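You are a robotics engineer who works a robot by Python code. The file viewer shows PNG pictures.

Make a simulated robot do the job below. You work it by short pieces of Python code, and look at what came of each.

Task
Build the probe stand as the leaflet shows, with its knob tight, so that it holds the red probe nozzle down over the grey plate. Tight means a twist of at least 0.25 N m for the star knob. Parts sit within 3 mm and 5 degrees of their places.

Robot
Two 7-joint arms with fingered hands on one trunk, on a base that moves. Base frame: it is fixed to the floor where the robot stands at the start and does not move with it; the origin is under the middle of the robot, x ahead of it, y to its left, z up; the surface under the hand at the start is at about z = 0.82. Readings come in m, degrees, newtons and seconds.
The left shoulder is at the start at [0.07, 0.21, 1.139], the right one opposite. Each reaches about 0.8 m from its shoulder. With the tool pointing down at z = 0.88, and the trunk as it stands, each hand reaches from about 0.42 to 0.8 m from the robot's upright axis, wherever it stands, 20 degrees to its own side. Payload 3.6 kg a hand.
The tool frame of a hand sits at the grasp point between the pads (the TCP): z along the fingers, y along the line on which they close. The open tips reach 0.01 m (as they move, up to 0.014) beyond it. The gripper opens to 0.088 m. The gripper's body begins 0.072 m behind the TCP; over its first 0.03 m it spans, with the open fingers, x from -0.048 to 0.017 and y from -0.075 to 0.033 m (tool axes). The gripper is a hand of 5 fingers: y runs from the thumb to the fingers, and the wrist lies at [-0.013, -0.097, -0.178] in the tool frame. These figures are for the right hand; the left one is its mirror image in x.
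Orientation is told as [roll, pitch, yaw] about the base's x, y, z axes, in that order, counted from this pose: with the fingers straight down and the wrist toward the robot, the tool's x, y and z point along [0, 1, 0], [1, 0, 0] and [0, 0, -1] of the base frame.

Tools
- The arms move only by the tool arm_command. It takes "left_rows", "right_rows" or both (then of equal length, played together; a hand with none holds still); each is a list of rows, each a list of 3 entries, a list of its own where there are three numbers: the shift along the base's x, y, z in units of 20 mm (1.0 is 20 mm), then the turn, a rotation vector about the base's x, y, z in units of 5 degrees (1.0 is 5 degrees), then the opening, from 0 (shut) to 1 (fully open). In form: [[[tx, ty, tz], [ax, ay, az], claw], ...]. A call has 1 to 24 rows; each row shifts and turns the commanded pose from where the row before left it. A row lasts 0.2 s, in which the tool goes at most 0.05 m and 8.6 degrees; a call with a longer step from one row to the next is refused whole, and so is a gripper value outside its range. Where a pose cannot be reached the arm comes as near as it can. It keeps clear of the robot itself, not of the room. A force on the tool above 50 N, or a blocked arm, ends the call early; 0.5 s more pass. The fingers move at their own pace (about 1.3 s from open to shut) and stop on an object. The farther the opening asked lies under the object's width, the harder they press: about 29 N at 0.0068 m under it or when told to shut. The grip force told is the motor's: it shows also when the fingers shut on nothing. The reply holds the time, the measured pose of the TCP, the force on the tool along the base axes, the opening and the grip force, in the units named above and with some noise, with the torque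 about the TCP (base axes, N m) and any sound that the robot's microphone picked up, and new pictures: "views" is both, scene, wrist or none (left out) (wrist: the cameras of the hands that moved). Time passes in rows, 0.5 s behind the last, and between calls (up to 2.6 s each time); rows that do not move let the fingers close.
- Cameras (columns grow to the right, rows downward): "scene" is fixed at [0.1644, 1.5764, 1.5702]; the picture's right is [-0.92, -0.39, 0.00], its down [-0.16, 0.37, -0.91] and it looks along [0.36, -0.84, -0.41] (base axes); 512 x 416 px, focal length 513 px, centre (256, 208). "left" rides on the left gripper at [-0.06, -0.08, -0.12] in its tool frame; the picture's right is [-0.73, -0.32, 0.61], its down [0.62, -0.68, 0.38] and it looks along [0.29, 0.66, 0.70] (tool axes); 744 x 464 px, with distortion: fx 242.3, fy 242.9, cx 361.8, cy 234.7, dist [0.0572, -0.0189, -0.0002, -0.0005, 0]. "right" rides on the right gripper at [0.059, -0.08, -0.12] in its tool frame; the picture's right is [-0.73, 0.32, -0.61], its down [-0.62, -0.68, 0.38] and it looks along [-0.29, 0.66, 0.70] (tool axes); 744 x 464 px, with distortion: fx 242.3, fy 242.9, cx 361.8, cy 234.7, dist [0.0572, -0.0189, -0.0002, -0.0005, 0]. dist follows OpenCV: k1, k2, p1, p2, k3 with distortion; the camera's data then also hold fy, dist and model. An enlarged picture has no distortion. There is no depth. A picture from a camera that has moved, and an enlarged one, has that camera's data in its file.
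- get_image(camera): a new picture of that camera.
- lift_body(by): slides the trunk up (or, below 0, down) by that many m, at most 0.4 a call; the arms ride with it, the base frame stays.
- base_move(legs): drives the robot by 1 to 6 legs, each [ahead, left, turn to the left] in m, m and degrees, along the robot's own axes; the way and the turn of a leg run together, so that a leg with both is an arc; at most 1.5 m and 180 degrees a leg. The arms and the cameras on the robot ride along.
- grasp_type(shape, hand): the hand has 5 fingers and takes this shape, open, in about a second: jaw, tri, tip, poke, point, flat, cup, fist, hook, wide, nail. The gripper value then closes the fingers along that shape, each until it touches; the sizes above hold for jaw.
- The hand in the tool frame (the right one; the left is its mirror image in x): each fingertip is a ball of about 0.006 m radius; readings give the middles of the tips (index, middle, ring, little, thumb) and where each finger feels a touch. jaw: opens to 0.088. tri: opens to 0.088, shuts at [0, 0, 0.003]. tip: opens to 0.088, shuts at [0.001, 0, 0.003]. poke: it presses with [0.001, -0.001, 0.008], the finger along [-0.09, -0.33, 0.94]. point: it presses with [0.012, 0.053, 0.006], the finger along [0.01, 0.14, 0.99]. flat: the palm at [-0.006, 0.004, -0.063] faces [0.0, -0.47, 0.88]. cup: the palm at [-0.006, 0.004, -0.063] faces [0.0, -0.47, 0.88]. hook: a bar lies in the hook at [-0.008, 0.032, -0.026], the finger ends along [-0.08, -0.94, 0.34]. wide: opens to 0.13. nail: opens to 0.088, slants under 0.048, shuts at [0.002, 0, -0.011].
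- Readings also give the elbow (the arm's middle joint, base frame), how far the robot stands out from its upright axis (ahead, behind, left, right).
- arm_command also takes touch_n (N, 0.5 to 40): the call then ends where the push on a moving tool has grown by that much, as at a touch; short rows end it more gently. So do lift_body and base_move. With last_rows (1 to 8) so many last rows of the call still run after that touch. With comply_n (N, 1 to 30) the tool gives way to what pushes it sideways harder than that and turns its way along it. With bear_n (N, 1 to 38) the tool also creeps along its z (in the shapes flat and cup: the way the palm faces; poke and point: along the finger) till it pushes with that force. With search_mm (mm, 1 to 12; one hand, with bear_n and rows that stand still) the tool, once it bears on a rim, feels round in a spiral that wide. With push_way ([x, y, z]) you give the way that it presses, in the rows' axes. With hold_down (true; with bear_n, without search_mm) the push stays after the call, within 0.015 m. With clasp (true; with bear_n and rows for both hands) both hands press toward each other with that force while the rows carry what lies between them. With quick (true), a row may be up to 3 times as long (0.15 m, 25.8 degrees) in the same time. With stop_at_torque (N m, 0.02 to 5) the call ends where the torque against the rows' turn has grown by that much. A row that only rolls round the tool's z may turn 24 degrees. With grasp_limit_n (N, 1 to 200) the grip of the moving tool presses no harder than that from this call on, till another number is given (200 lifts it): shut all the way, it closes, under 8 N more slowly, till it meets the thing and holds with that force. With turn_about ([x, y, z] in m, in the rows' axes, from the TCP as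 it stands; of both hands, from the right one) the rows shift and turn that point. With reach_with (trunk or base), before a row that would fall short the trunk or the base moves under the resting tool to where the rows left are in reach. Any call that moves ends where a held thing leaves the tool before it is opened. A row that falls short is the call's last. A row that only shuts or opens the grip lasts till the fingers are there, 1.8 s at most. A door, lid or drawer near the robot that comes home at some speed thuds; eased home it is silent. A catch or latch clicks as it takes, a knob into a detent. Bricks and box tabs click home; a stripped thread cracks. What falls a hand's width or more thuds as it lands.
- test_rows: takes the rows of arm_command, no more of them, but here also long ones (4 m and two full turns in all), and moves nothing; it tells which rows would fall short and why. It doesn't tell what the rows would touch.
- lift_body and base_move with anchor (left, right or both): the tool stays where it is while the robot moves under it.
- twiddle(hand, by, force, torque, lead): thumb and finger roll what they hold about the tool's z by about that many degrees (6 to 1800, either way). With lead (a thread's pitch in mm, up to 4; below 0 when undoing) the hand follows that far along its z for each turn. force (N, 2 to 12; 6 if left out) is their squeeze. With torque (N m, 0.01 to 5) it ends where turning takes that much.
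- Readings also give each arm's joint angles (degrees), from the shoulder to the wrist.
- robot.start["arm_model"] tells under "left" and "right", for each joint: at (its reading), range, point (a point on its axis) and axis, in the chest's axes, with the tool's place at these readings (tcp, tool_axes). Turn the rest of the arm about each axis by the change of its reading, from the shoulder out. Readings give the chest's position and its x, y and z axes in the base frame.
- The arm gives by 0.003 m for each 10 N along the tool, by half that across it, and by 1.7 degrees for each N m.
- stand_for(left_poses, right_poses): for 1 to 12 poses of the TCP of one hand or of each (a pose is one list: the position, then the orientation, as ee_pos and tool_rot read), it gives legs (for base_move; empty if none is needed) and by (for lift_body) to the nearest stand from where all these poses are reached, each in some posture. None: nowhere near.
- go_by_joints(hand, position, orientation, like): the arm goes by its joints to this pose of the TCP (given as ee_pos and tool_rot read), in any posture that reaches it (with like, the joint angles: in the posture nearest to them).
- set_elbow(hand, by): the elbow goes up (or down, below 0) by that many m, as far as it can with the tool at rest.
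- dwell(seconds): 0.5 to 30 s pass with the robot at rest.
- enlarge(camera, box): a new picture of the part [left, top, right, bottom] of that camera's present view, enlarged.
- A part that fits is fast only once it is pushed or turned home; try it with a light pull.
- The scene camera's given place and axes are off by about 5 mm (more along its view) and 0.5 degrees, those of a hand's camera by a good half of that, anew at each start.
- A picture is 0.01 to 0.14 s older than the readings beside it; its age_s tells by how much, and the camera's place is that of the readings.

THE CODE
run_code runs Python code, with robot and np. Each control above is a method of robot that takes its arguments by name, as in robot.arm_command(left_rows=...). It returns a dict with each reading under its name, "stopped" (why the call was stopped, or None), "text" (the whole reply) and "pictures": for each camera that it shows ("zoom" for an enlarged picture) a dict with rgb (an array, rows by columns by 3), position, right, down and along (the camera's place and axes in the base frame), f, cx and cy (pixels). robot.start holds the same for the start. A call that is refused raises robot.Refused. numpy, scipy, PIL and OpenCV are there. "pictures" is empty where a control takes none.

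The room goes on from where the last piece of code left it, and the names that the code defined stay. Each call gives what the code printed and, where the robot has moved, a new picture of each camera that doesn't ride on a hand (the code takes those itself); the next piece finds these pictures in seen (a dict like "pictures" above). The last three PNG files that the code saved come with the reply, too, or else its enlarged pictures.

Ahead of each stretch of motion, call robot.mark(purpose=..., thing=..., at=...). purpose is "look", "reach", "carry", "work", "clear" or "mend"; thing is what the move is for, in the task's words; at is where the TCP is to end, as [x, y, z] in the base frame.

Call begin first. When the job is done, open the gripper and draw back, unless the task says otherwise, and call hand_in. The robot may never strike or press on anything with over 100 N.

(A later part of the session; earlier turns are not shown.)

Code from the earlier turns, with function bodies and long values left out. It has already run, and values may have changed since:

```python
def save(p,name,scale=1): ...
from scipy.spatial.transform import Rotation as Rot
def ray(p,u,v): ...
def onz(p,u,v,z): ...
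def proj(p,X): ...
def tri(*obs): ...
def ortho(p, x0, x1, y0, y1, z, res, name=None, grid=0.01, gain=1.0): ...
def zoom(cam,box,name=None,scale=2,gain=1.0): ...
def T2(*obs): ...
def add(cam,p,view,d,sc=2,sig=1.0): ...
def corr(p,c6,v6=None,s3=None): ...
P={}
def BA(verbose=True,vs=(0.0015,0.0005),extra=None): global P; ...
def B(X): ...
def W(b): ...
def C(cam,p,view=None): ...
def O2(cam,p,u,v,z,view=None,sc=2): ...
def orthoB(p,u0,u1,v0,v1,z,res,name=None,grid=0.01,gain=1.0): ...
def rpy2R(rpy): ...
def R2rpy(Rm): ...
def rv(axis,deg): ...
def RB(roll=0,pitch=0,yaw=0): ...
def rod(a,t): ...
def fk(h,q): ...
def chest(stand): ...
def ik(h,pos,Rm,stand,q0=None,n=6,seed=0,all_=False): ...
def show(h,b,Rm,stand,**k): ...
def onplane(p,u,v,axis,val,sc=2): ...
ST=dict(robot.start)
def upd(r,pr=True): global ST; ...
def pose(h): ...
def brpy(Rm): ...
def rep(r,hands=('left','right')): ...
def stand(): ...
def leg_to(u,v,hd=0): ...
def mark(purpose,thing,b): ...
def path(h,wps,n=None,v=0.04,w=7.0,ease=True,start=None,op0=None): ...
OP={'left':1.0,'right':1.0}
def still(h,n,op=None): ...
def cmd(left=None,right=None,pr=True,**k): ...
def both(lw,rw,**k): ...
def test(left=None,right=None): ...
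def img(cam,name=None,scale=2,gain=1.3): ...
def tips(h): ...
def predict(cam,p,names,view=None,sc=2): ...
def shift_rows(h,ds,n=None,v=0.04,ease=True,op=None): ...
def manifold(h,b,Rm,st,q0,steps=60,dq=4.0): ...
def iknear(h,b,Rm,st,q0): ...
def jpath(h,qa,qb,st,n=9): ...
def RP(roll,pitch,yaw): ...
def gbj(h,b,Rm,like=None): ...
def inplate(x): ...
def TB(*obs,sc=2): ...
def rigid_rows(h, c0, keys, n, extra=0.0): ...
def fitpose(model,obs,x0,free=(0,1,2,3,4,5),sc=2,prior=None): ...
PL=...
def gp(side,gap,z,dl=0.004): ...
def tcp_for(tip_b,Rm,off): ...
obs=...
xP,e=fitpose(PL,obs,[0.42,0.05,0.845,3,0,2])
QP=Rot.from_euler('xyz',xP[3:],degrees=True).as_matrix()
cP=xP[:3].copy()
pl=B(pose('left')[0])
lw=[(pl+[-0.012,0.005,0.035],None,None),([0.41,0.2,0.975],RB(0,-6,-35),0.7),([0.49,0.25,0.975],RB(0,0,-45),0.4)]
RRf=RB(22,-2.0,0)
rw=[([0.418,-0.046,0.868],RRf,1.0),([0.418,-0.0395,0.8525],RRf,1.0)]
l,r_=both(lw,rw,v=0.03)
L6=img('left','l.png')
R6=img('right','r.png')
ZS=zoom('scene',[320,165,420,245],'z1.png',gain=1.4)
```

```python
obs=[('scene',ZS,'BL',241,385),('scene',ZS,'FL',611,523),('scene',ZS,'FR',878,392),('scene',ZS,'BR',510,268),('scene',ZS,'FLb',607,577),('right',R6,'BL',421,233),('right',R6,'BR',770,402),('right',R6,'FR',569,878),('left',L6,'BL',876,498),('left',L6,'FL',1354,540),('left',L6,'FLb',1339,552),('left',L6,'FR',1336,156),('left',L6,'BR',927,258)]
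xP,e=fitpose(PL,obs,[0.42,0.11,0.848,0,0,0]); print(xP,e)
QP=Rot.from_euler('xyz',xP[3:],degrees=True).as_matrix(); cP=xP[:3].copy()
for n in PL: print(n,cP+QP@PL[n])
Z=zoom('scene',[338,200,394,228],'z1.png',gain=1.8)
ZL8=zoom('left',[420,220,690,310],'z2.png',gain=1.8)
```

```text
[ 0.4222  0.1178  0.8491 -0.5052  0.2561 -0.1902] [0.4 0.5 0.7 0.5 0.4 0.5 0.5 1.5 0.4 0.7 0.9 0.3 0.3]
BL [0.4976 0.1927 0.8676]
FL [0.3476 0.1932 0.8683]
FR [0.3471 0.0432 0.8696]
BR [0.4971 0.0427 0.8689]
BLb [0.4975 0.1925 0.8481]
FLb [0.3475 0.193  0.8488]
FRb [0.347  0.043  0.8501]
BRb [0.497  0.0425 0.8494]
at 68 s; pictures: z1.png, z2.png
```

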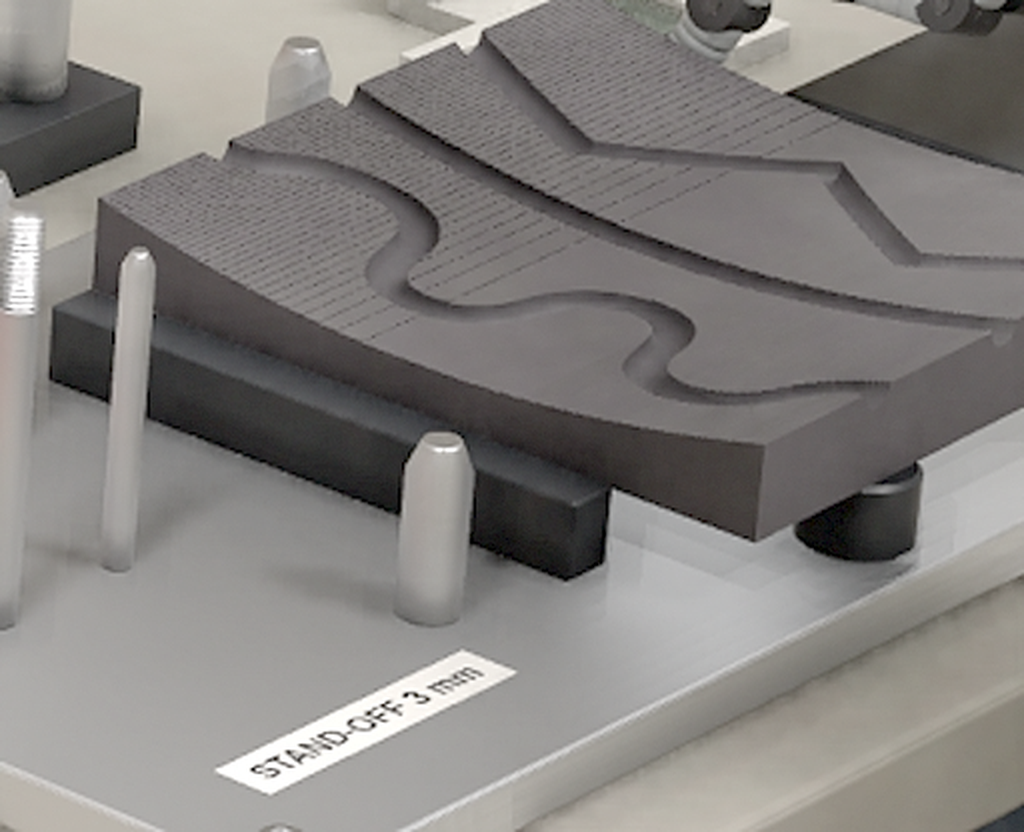

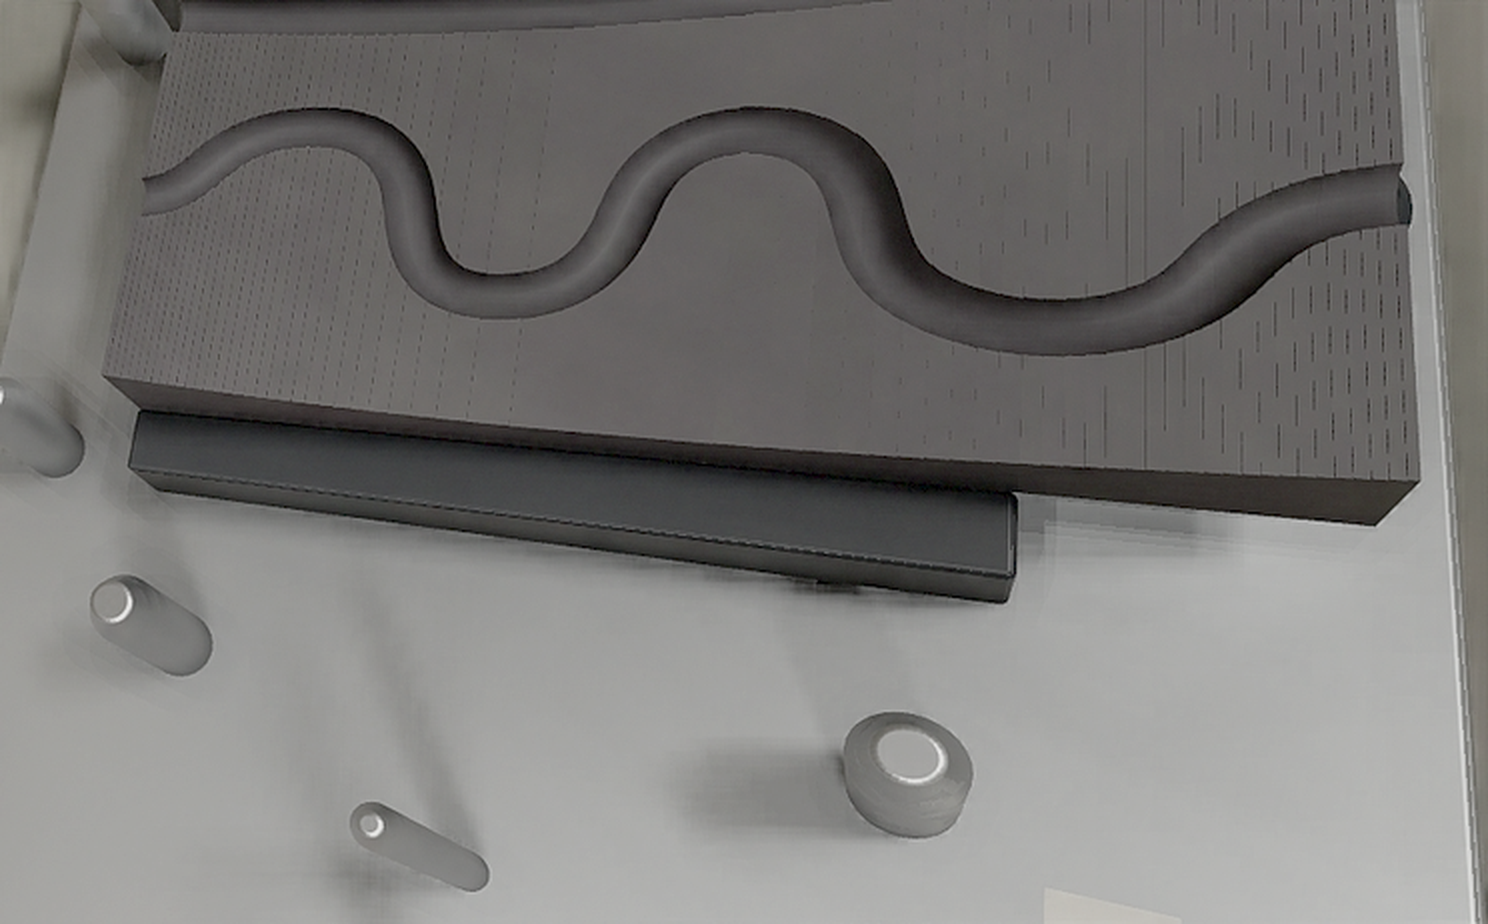

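```python
mark('carry','grey plate',[0.425,0.048,0.856])
r=cmd(right=shift_rows('right',[[0,-0.005,-0.001]],n=2,ease=False)+still('right',1),pr=True)
r=cmd(right=path('right',[([0.424,0.048,0.8555],None,1.0)],v=0.003,ease=False),touch_n=6)
print(tips('right')[[0,4]])
ZL8=zoom('left',[420,220,690,330],'z2.png',gain=1.8)
```

```text
t 69.0 stopped: None
  right [0.4211 0.0347 0.8555] [22.  -2.2 -0.1] F [-0.9 -0.5 -0.7] T [0.03 0.03 0.04] op 0.0818 gf 0.1 q [  68.   36.  -87.  108. -148.   59.  -88.]
   right_touch [None, None, None, None, [0.0072, -0.0478, 0.0034]]
   right joints allow a turn about the tool's z of [130.0, -50.0]
t 70.5 stopped: stopped in row 5 (right hand): the force on the tool changed by as much as was asked; the commanded pose now lies on the row's line, as far along as the tool got
  right [0.4226 0.0396 0.8574] [22.  -2.2 -0.2] F [-0.2 -4.8  0.9] T [-0.01  0.09 -0.02] op 0.0756 gf 0.0 q [  68.   35.  -87.  107. -148.   59.  -87.]
   right_touch [[0.0026, 0.0486, 0.0032], None, None, None, [0.0029, -0.0482, 0.004]]
   right joints allow a turn about the tool's z of [130.0, -50.0]
[[0.4721 0.0387 0.8583]
 [0.3749 0.0379 0.8536]]
at 71 s; pictures: scene, z2.png
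```

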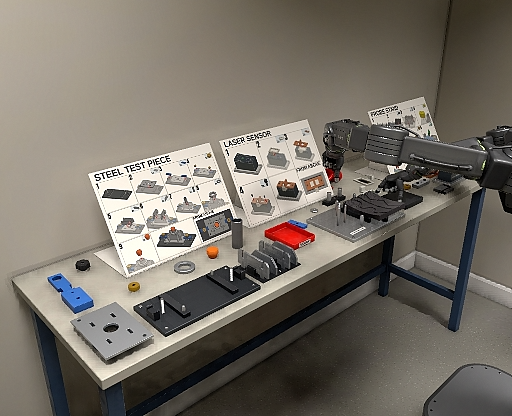

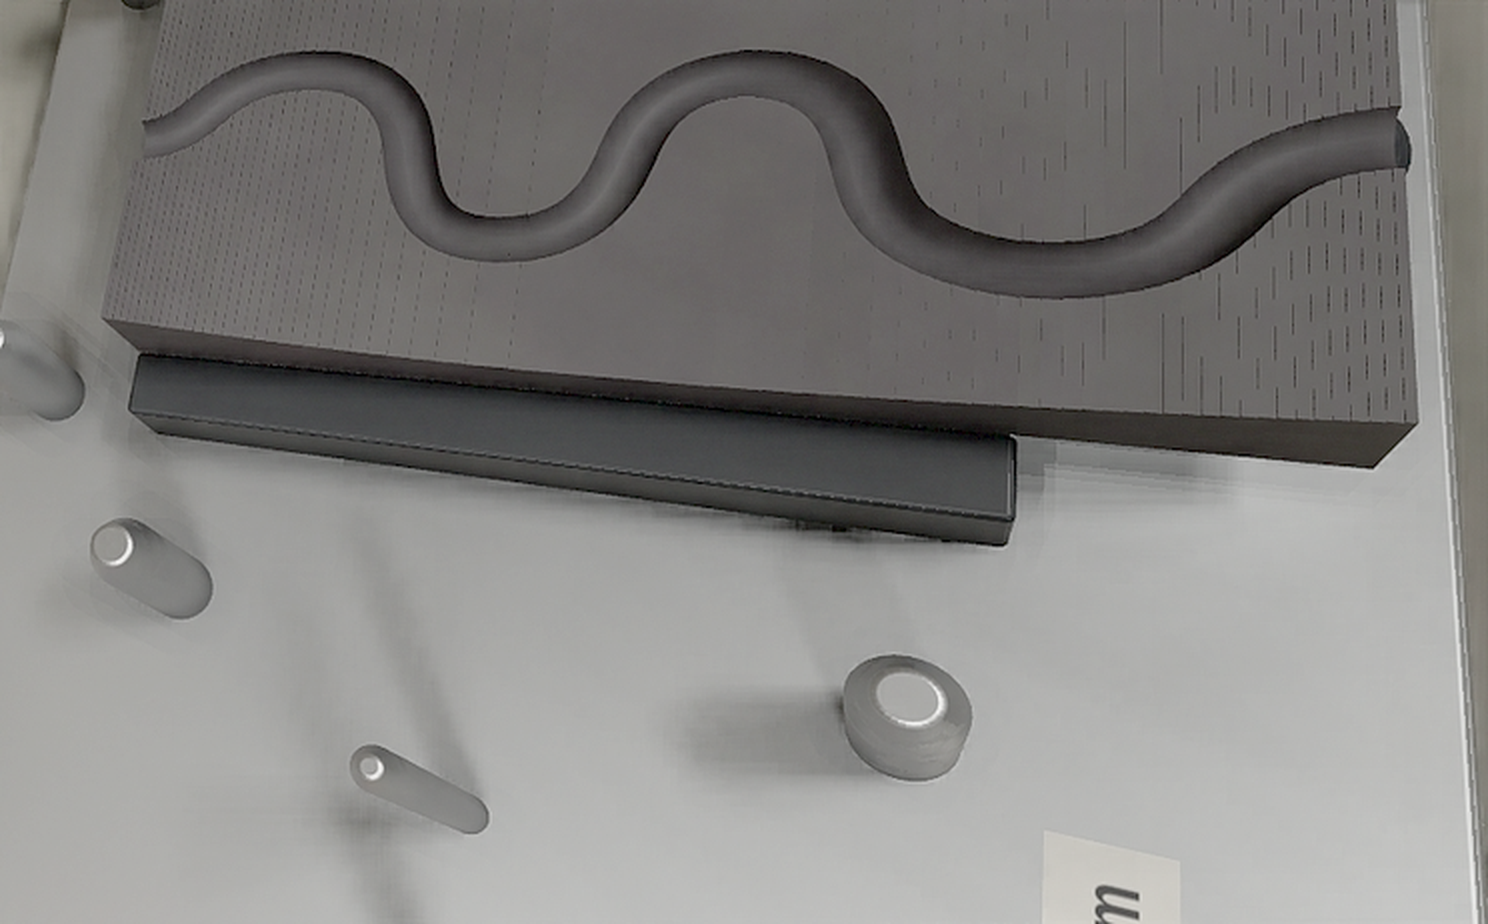

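```python
RRt=RB(18,-0.3,0)
mark('carry','grey plate',[0.4235,0.064,0.869])
r=cmd(right=path('right',[([0.422,0.033,0.864],None,1.0),([0.422,0.038,0.877],RRt,1.0),([0.422,0.051,0.877],None,1.0)],v=0.008),pr=False)
print(tips('right')[[0,4]])
r=cmd(right=still('right',3)+[[(W([0.0003,0.002,0])/0.02).tolist(),[0,0,0],1.0] for _ in range(6)],bear_n=4,push_way=[0,0,-1])
print(tips('right')[[0,4]])
ZL8=zoom('left',[420,60,700,330],'z2.png',gain=1.6)
```

```text
[[0.468  0.0528 0.8735]
 [0.3705 0.0508 0.8748]]
t 75.0 stopped: None
  right [0.423  0.0618 0.8686] [17.9 -0.1  0.1] F [-0.2 -0.8  4.6] T [-0.03  0.11 -0.01] op 0.082 gf 0.1 q [  71.   29.  -87.  104. -143.   65.  -89.]
   right_touch [[-0.0023, 0.0505, 0.0059], None, None, None, [-0.0036, -0.0573, 0.0055]]
   right joints allow a turn about the tool's z of [110.0, -50.0]
[[0.4719 0.0618 0.8667]
 [0.3721 0.0626 0.8674]]
at 75 s; pictures: scene, z2.png
```

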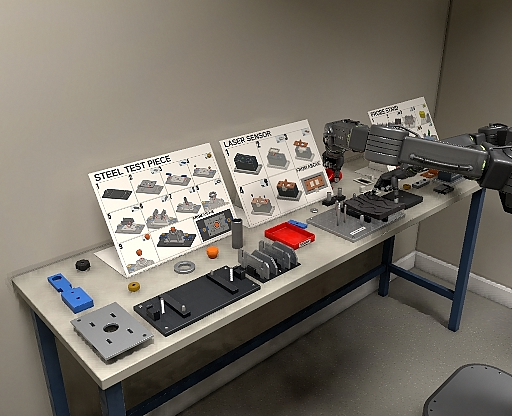

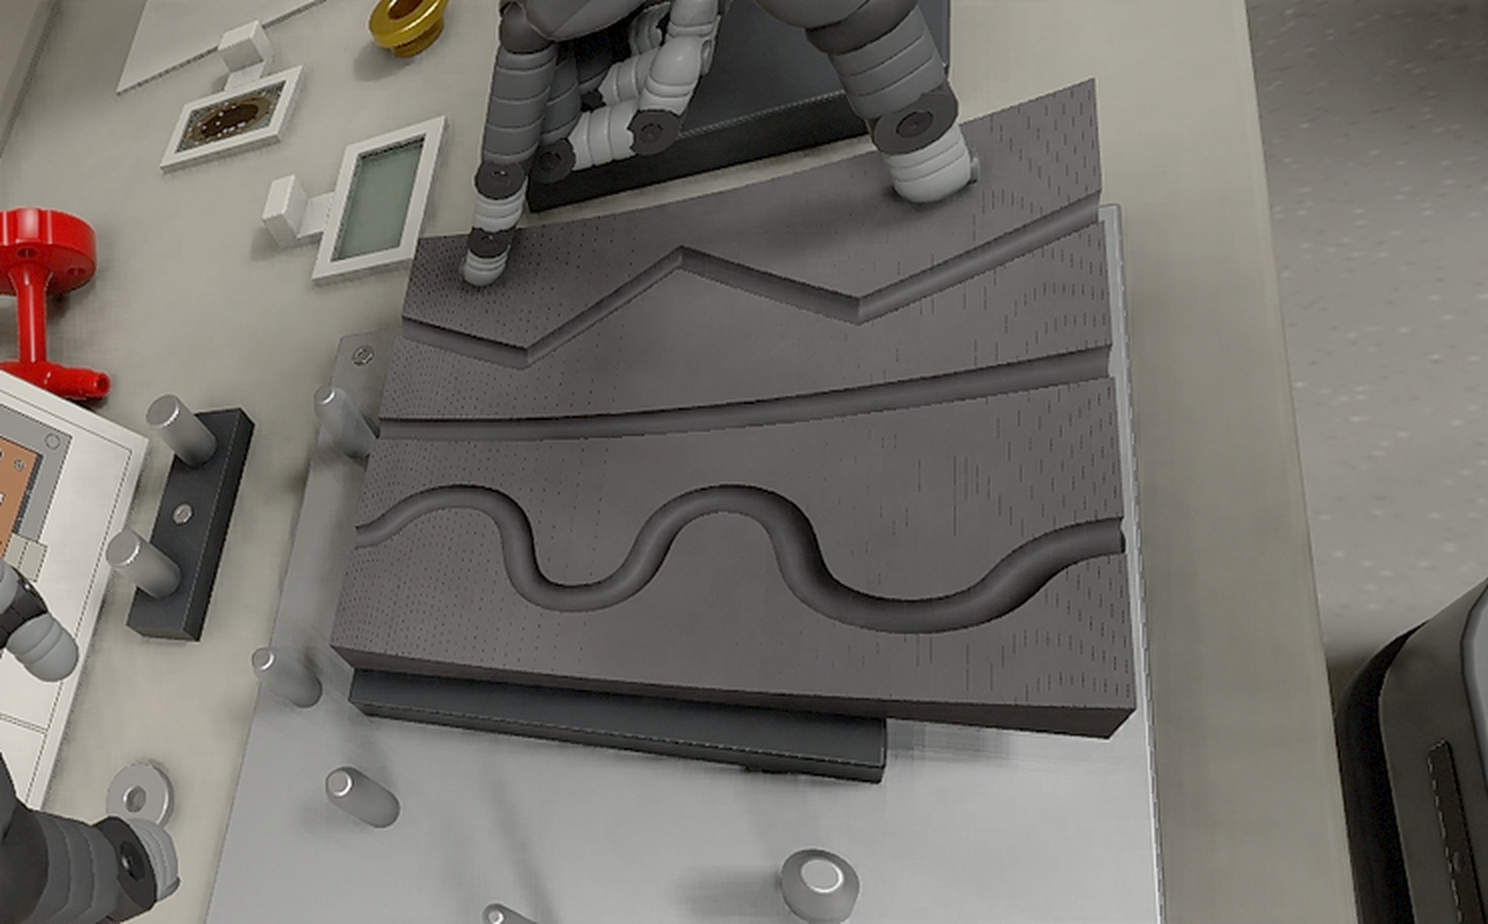

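```python
def lin(h,d,n,op=None): return [[(W(np.array(d)/n)/0.02).tolist(),[0,0,0],OP[h] if op is None else op] for _ in range(n)]
mark('carry','grey plate',[0.436,0.092,0.869])
r=cmd(right=lin('right',[0.002,0.009,0],3)+lin('right',[0.009,0.017,0],6),bear_n=4,push_way=[0,0,-1])
print(tips('right')[[0,4]])
ZL8=zoom('left',[420,60,700,330],'z2.png',gain=1.6); R6=img('right','r.png')
```

```text
t 77.4 stopped: None
  right [0.4339 0.0888 0.8694] [17.8 -0.3 -0.1] F [-0.2 -0.6  4.1] T [-0.04 -0.08 -0.07] op 0.0781 gf 0.0 q [  72.   24.  -87.   99. -143.   66.  -89.]
   right_touch [[-0.0017, 0.051, 0.0062], None, None, None, [-0.0039, -0.0538, 0.0057]]
   right joints allow a turn about the tool's z of [100.0, -50.0]
[[0.4828 0.0888 0.8677]
 [0.3836 0.0896 0.8698]]
at 79 s; pictures: scene, z2.png, r.png
```

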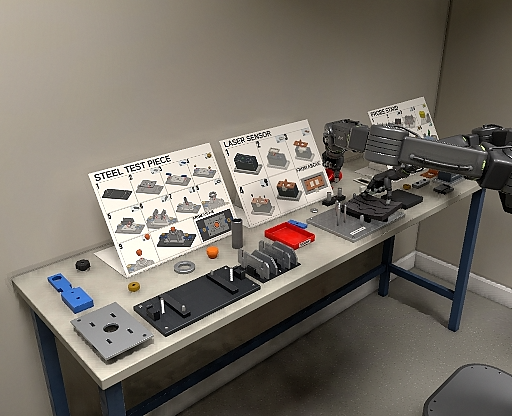

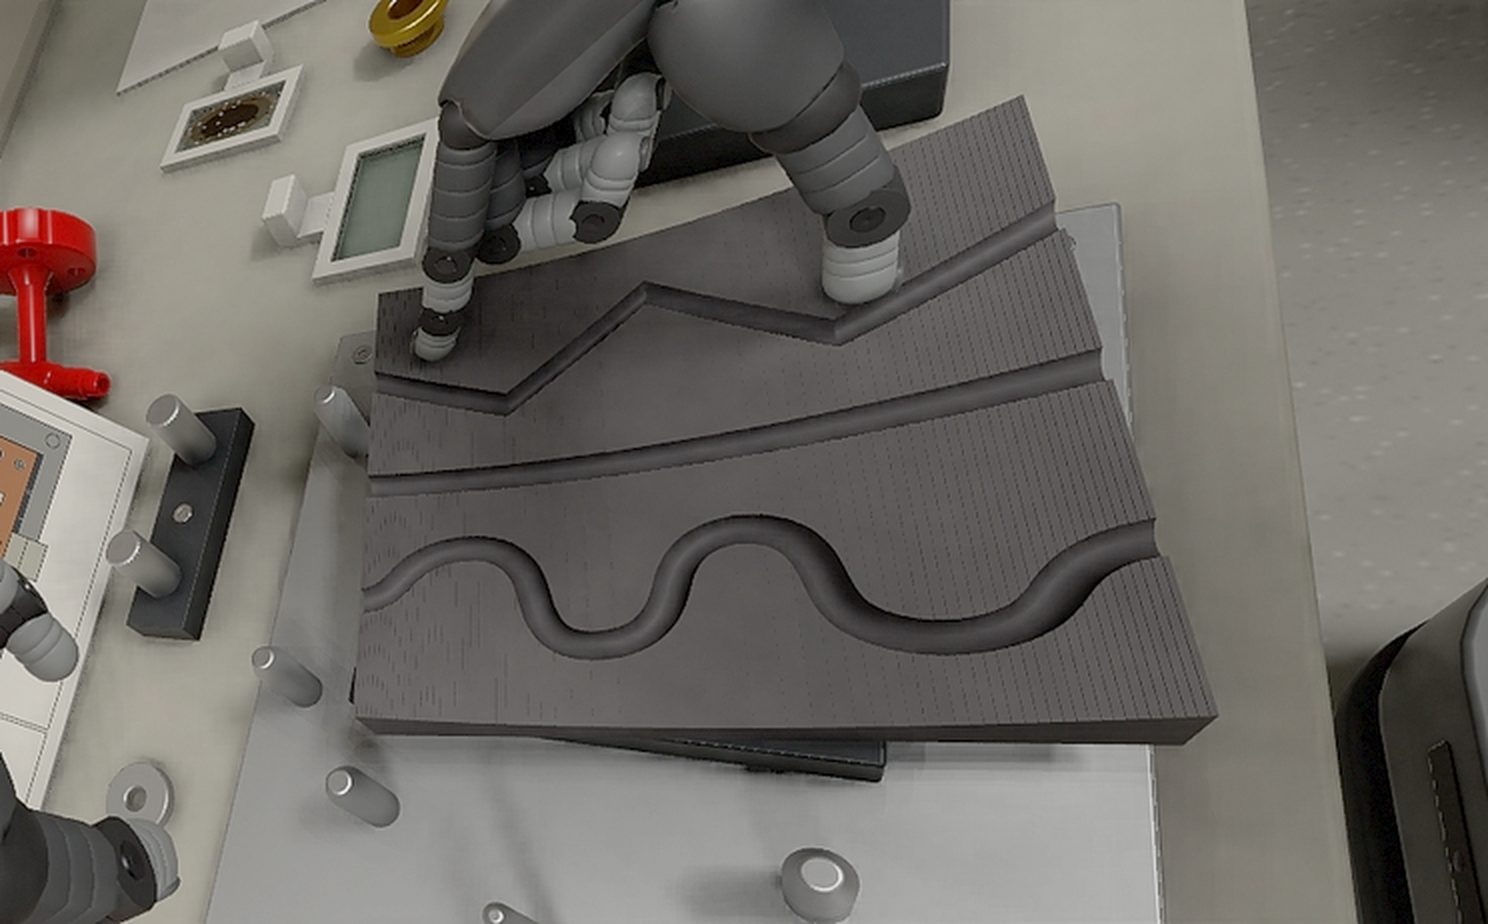

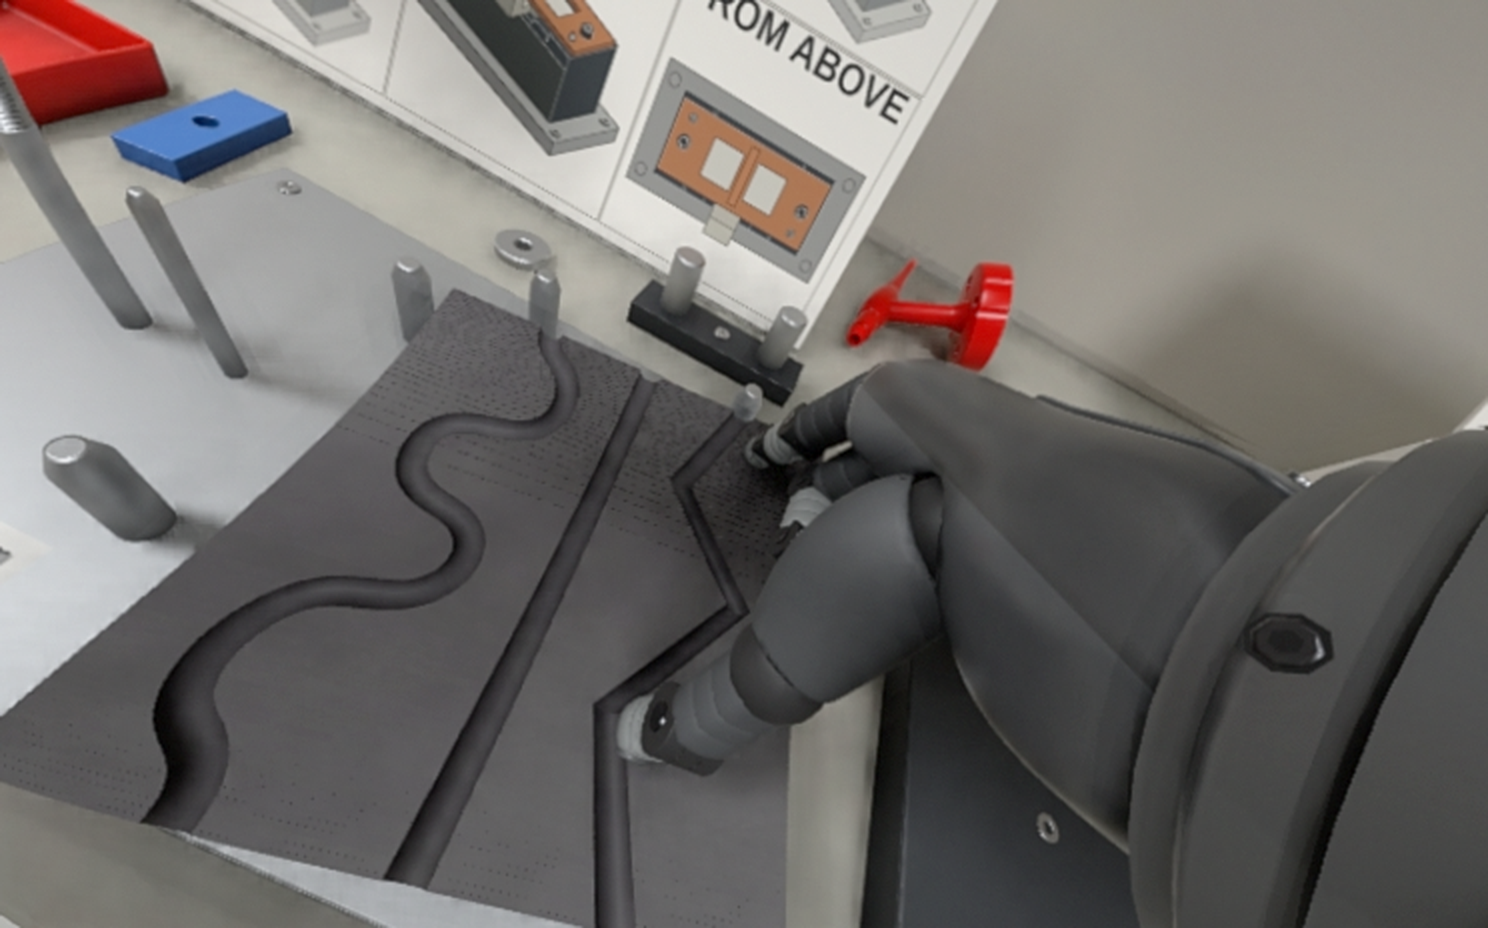

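```python
ZS=zoom('scene',[320,180,405,245],'z1.png',gain=1.5)
obs=[('right',R6,'BL',454,288),('left',ZL8,'BL',355,716),('left',ZL8,'FL',1218,715),('left',ZL8,'FLb',1184,745),('left',ZL8,'FR',1022,95),('left',ZL8,'BR',379,294),('left',ZL8,'BLb',377,734)]
xP,e=fitpose(PL,obs,[0.42,0.13,0.848,0,0,8]); print(xP,e)
QP=Rot.from_euler('xyz',xP[3:],degrees=True).as_matrix(); cP=xP[:3].copy()
for n in PL: print(n,cP+QP@PL[n])
```

```text
[ 0.4234  0.1287  0.8503  0.1164 -1.0526  8.4251] [1.9 0.5 0.9 0.4 0.5 0.8 0.9]
BL [0.4862 0.2138 0.8713]
FL [0.3378 0.1918 0.8686]
FR [0.3598 0.0434 0.8683]
BR [0.5082 0.0654 0.871 ]
BLb [0.4865 0.2139 0.8519]
FLb [0.3382 0.1919 0.8491]
FRb [0.3602 0.0435 0.8488]
BRb [0.5085 0.0655 0.8515]
at 81 s; pictures: z1.png
```

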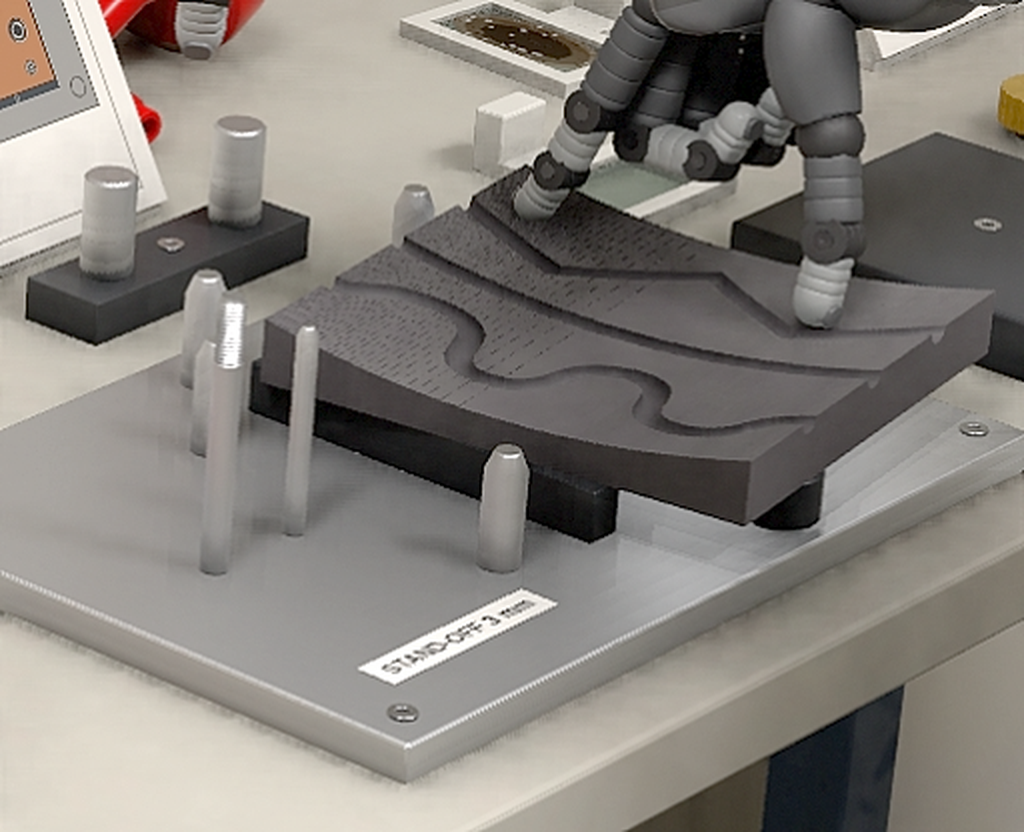

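```python
RRf=RB(22,-1.5,0)
mark('carry','grey plate',[0.438,0.073,0.858])
r=cmd(right=path('right',[([0.433,0.08,0.879],None,1.0),([0.426,0.04,0.878],RRf,1.0),([0.425,0.032,0.8585],None,1.0)],v=0.014),pr=False)
print(tips('right')[[0,4]])
r=cmd(right=path('right',[([0.426,0.045,0.857],None,1.0),([0.439,0.070,0.857],None,1.0),([0.443,0.079,0.857],None,1.0)],v=0.005,ease=False),touch_n=4)
print(tips('right')[[0,4]])
ZL8=zoom('left',[420,60,700,370],'z2.png',gain=1.6); R6=img('right','r.png')
```

```text
[[0.4716 0.0319 0.8552]
 [0.3754 0.0325 0.8543]]
t 85.5 stopped: stopped in row 11 (right hand): the force on the tool changed by as much as was asked; the commanded pose now lies on the row's line, as far along as the tool got
  right [0.44   0.0698 0.8556] [22.1 -1.5  0.1] F [-0.9 -2.6 -0.9] T [-0.01 -0.    0.01] op 0.0767 gf 0.0 q [  69.   29.  -87.  100. -146.   59.  -89.]
   right_touch [[0.0043, 0.0478, 0.0041], None, None, None, [0.0051, -0.0471, 0.003]]
   right joints allow a turn about the tool's z of [110.0, -40.0]
[[0.4883 0.0704 0.8553]
 [0.3929 0.0701 0.8537]]
at 86 s; pictures: scene, z2.png, r.png
```

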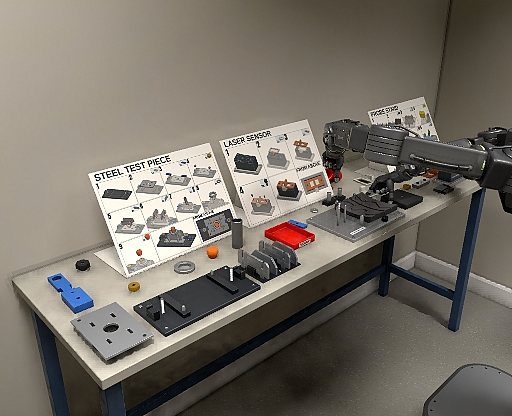

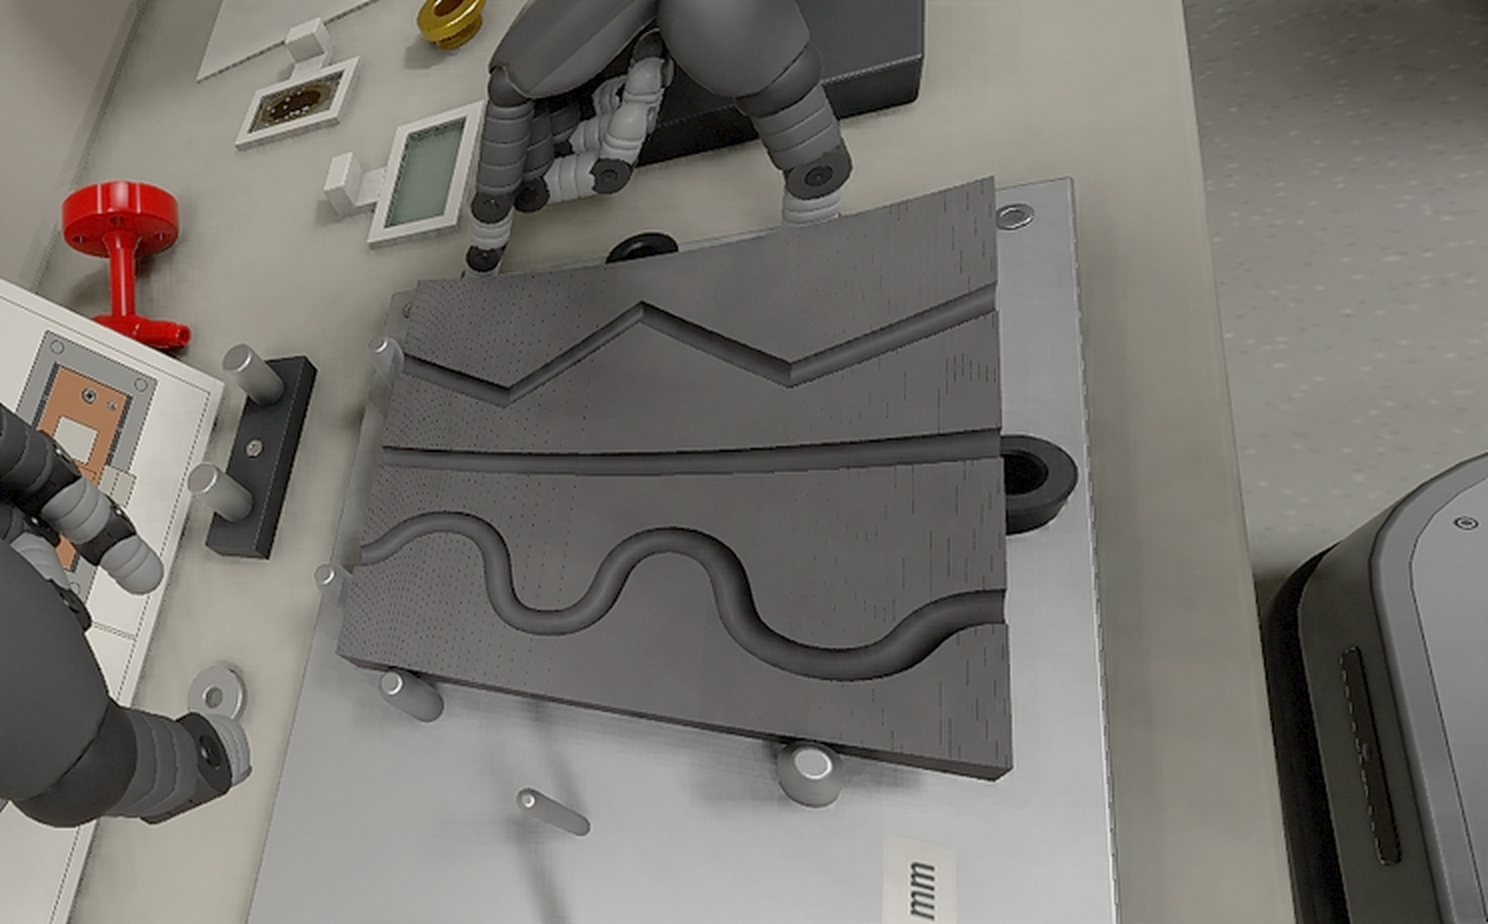

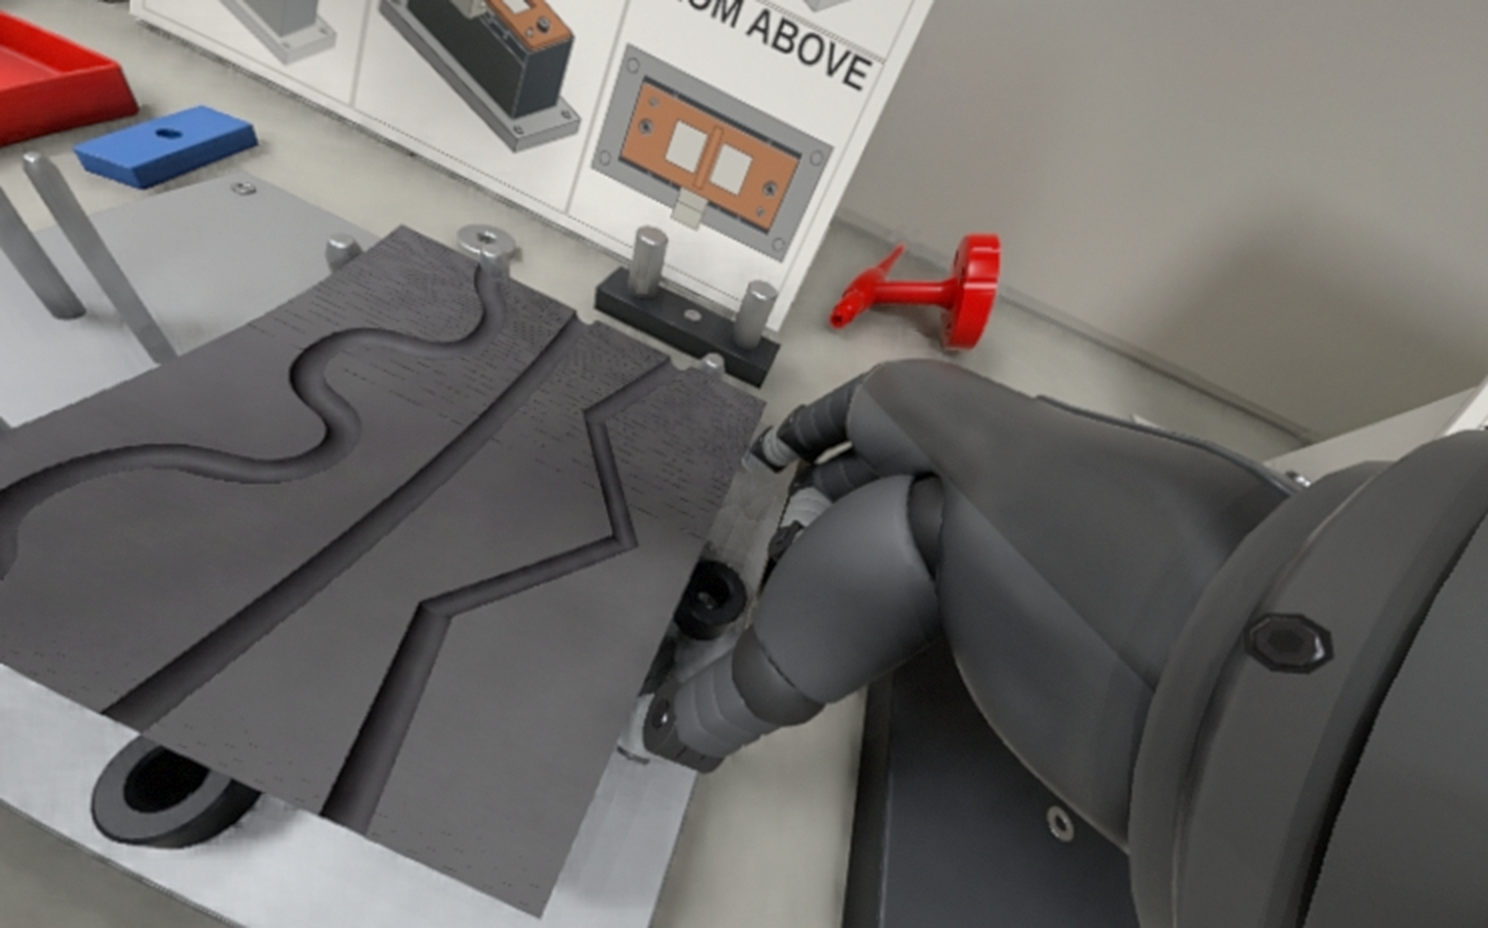

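```python
obs=[('right',R6,'BL',402,225),('right',R6,'BR',765,402),('right',R6,'FR',541,918),('left',ZL8,'BL',336,654),('left',ZL8,'FL',1013,767),('left',ZL8,'FLb',997,781),('left',ZL8,'FR',993,176),('left',ZL8,'BR',417,281)]
xP,e=fitpose(PL,obs,[0.43,0.15,0.848,0,0,0]); print(xP,e)
add('left',ZL8,'L3',{'screw_FR':(1015,216),'pinBR_top':(380,346),'pinBL_top':(324,574),'pinLB_top':(391,682),'pinLF_top':(814,764),'dowel_top':(527,799),'pinA_top':(204,477),'pinB_top':(238,357),'holdscrew':(254,448),'washer':(214,696),'bush':(452,10),'nozzle':(183,334)})
add('right',R6,'R3',{'screw_BL':(244,188),'pinA_top':(651,234),'pinB_top':(762,289),'holdscrew':(693,315),'dowel_top':(33,157),'pinLB_top':(341,241),'pinBR_top':(713,359),'washer':(487,238),'blueclamp':(169,133),'nozzle':(838,321)},sig=0.7)
BA()
xP,e=fitpose(PL,obs,[0.43,0.15,0.848,0,0,0]); print(xP,e)
for n in ['bushR','bushF','pinBR_top','pinBL_top','pinLF_top','pinLB_top','dowel_top','stud_top','pinA_top','pinB_top','washer','bush']: print(n,B(P[n]))
```

```text
[0.4329 0.1511 0.8505 0.1452 0.3398 0.2848] [1.2 1.5 2.3 0.9 1.2 1.1 0.9 1.1]
rms px 0.5700125595360203
  big ('L0', 'plateFL', array([ 3.1226, -1.2946]))
  big ('R1', 'plateBR', array([1.5024, 2.0198]))
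  big ('L3', 'bush', array([-0.5067, -3.2852]))
left [-0.0353  0.3543  0.0415] [ 0.3756  1.6096 -5.2658]
right [-0.0972 -0.0453  0.0557] [-0.6156 -0.4737  3.6155]
scene [-0.109  -0.2823 -0.0073] [4.1334 0.5504 2.4963]
L0 [-0.0019  0.0159  0.0309] [-0.0392 -0.1408  0.4447]
L1 [ 0.0308 -0.0082 -0.0336] [ 0.2712  0.1141 -0.1569]
L2 [-0.0032  0.01   -0.0159] [ 0.0508 -0.1616 -0.1267]
L3 [-0.0192  0.0382  0.    ] [-0.0999  0.3331 -0.0794]
R0 [-0.0419  0.0068  0.025 ] [-0.2323  0.337  -0.1353]
R1 [-0.0173  0.0502 -0.0166] [-0.2209 -0.2321 -0.0207]
R2 [ 0.0561 -0.0517  0.0064] [0.0304 0.1208 0.279 ]
R3 [ 0.0104 -0.0058 -0.0339] [ 0.2806 -0.3407 -0.1533]
[0.4319 0.1505 0.85   0.0783 0.1723 0.2563] [0.3 0.8 1.3 0.4 0.5 0.4 0.4 0.8]
bushR [0.4367 0.0659 0.8492]
bushF [0.3533 0.1499 0.8493]
pinBR_top [0.5182 0.102  0.8677]
pinBL_top [0.5184 0.1979 0.8677]
pinLF_top [0.3865 0.2316 0.8678]
pinLB_top [0.4864 0.2315 0.8678]
dowel_top [0.4367 0.2573 0.8957]
stud_top [0.4362 0.2923 0.9132]
pinA_top [0.5866 0.1598 0.8676]
pinB_top [0.5863 0.0998 0.8677]
washer [0.5799 0.2456 0.8284]
bush [ 0.5387 -0.1244  0.8401]
at 86 s; pictures: none, as the robot has not moved
```

```python
mark('carry','grey plate',[0.448,0.071,0.856])
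r=cmd(right=lin('right',[0.009,0.0008,0],5),touch_n=5)
print(tips('right')[[0,4]])
ZL8=zoom('left',[420,60,700,370],'z2.png',gain=1.6); R6=img('right','r.png')
```

```text
t 88.0 stopped: None
  right [0.4483 0.0711 0.8569] [22.  -1.2  0.1] F [-2.2 -4.6  0.3] T [-0.03 -0.01  0.12] op 0.0722 gf 0.1 q [  69.   28.  -86.   98. -144.   58.  -90.]
   right_touch [[0.0036, 0.049, 0.003], None, None, None, [0.0045, -0.0484, 0.0039]]
   right joints allow a turn about the tool's z of [110.0, -40.0]
[[0.4979 0.0718 0.856 ]
 [0.4012 0.0713 0.8552]]
at 89 s; pictures: scene, z2.png, r.png
```

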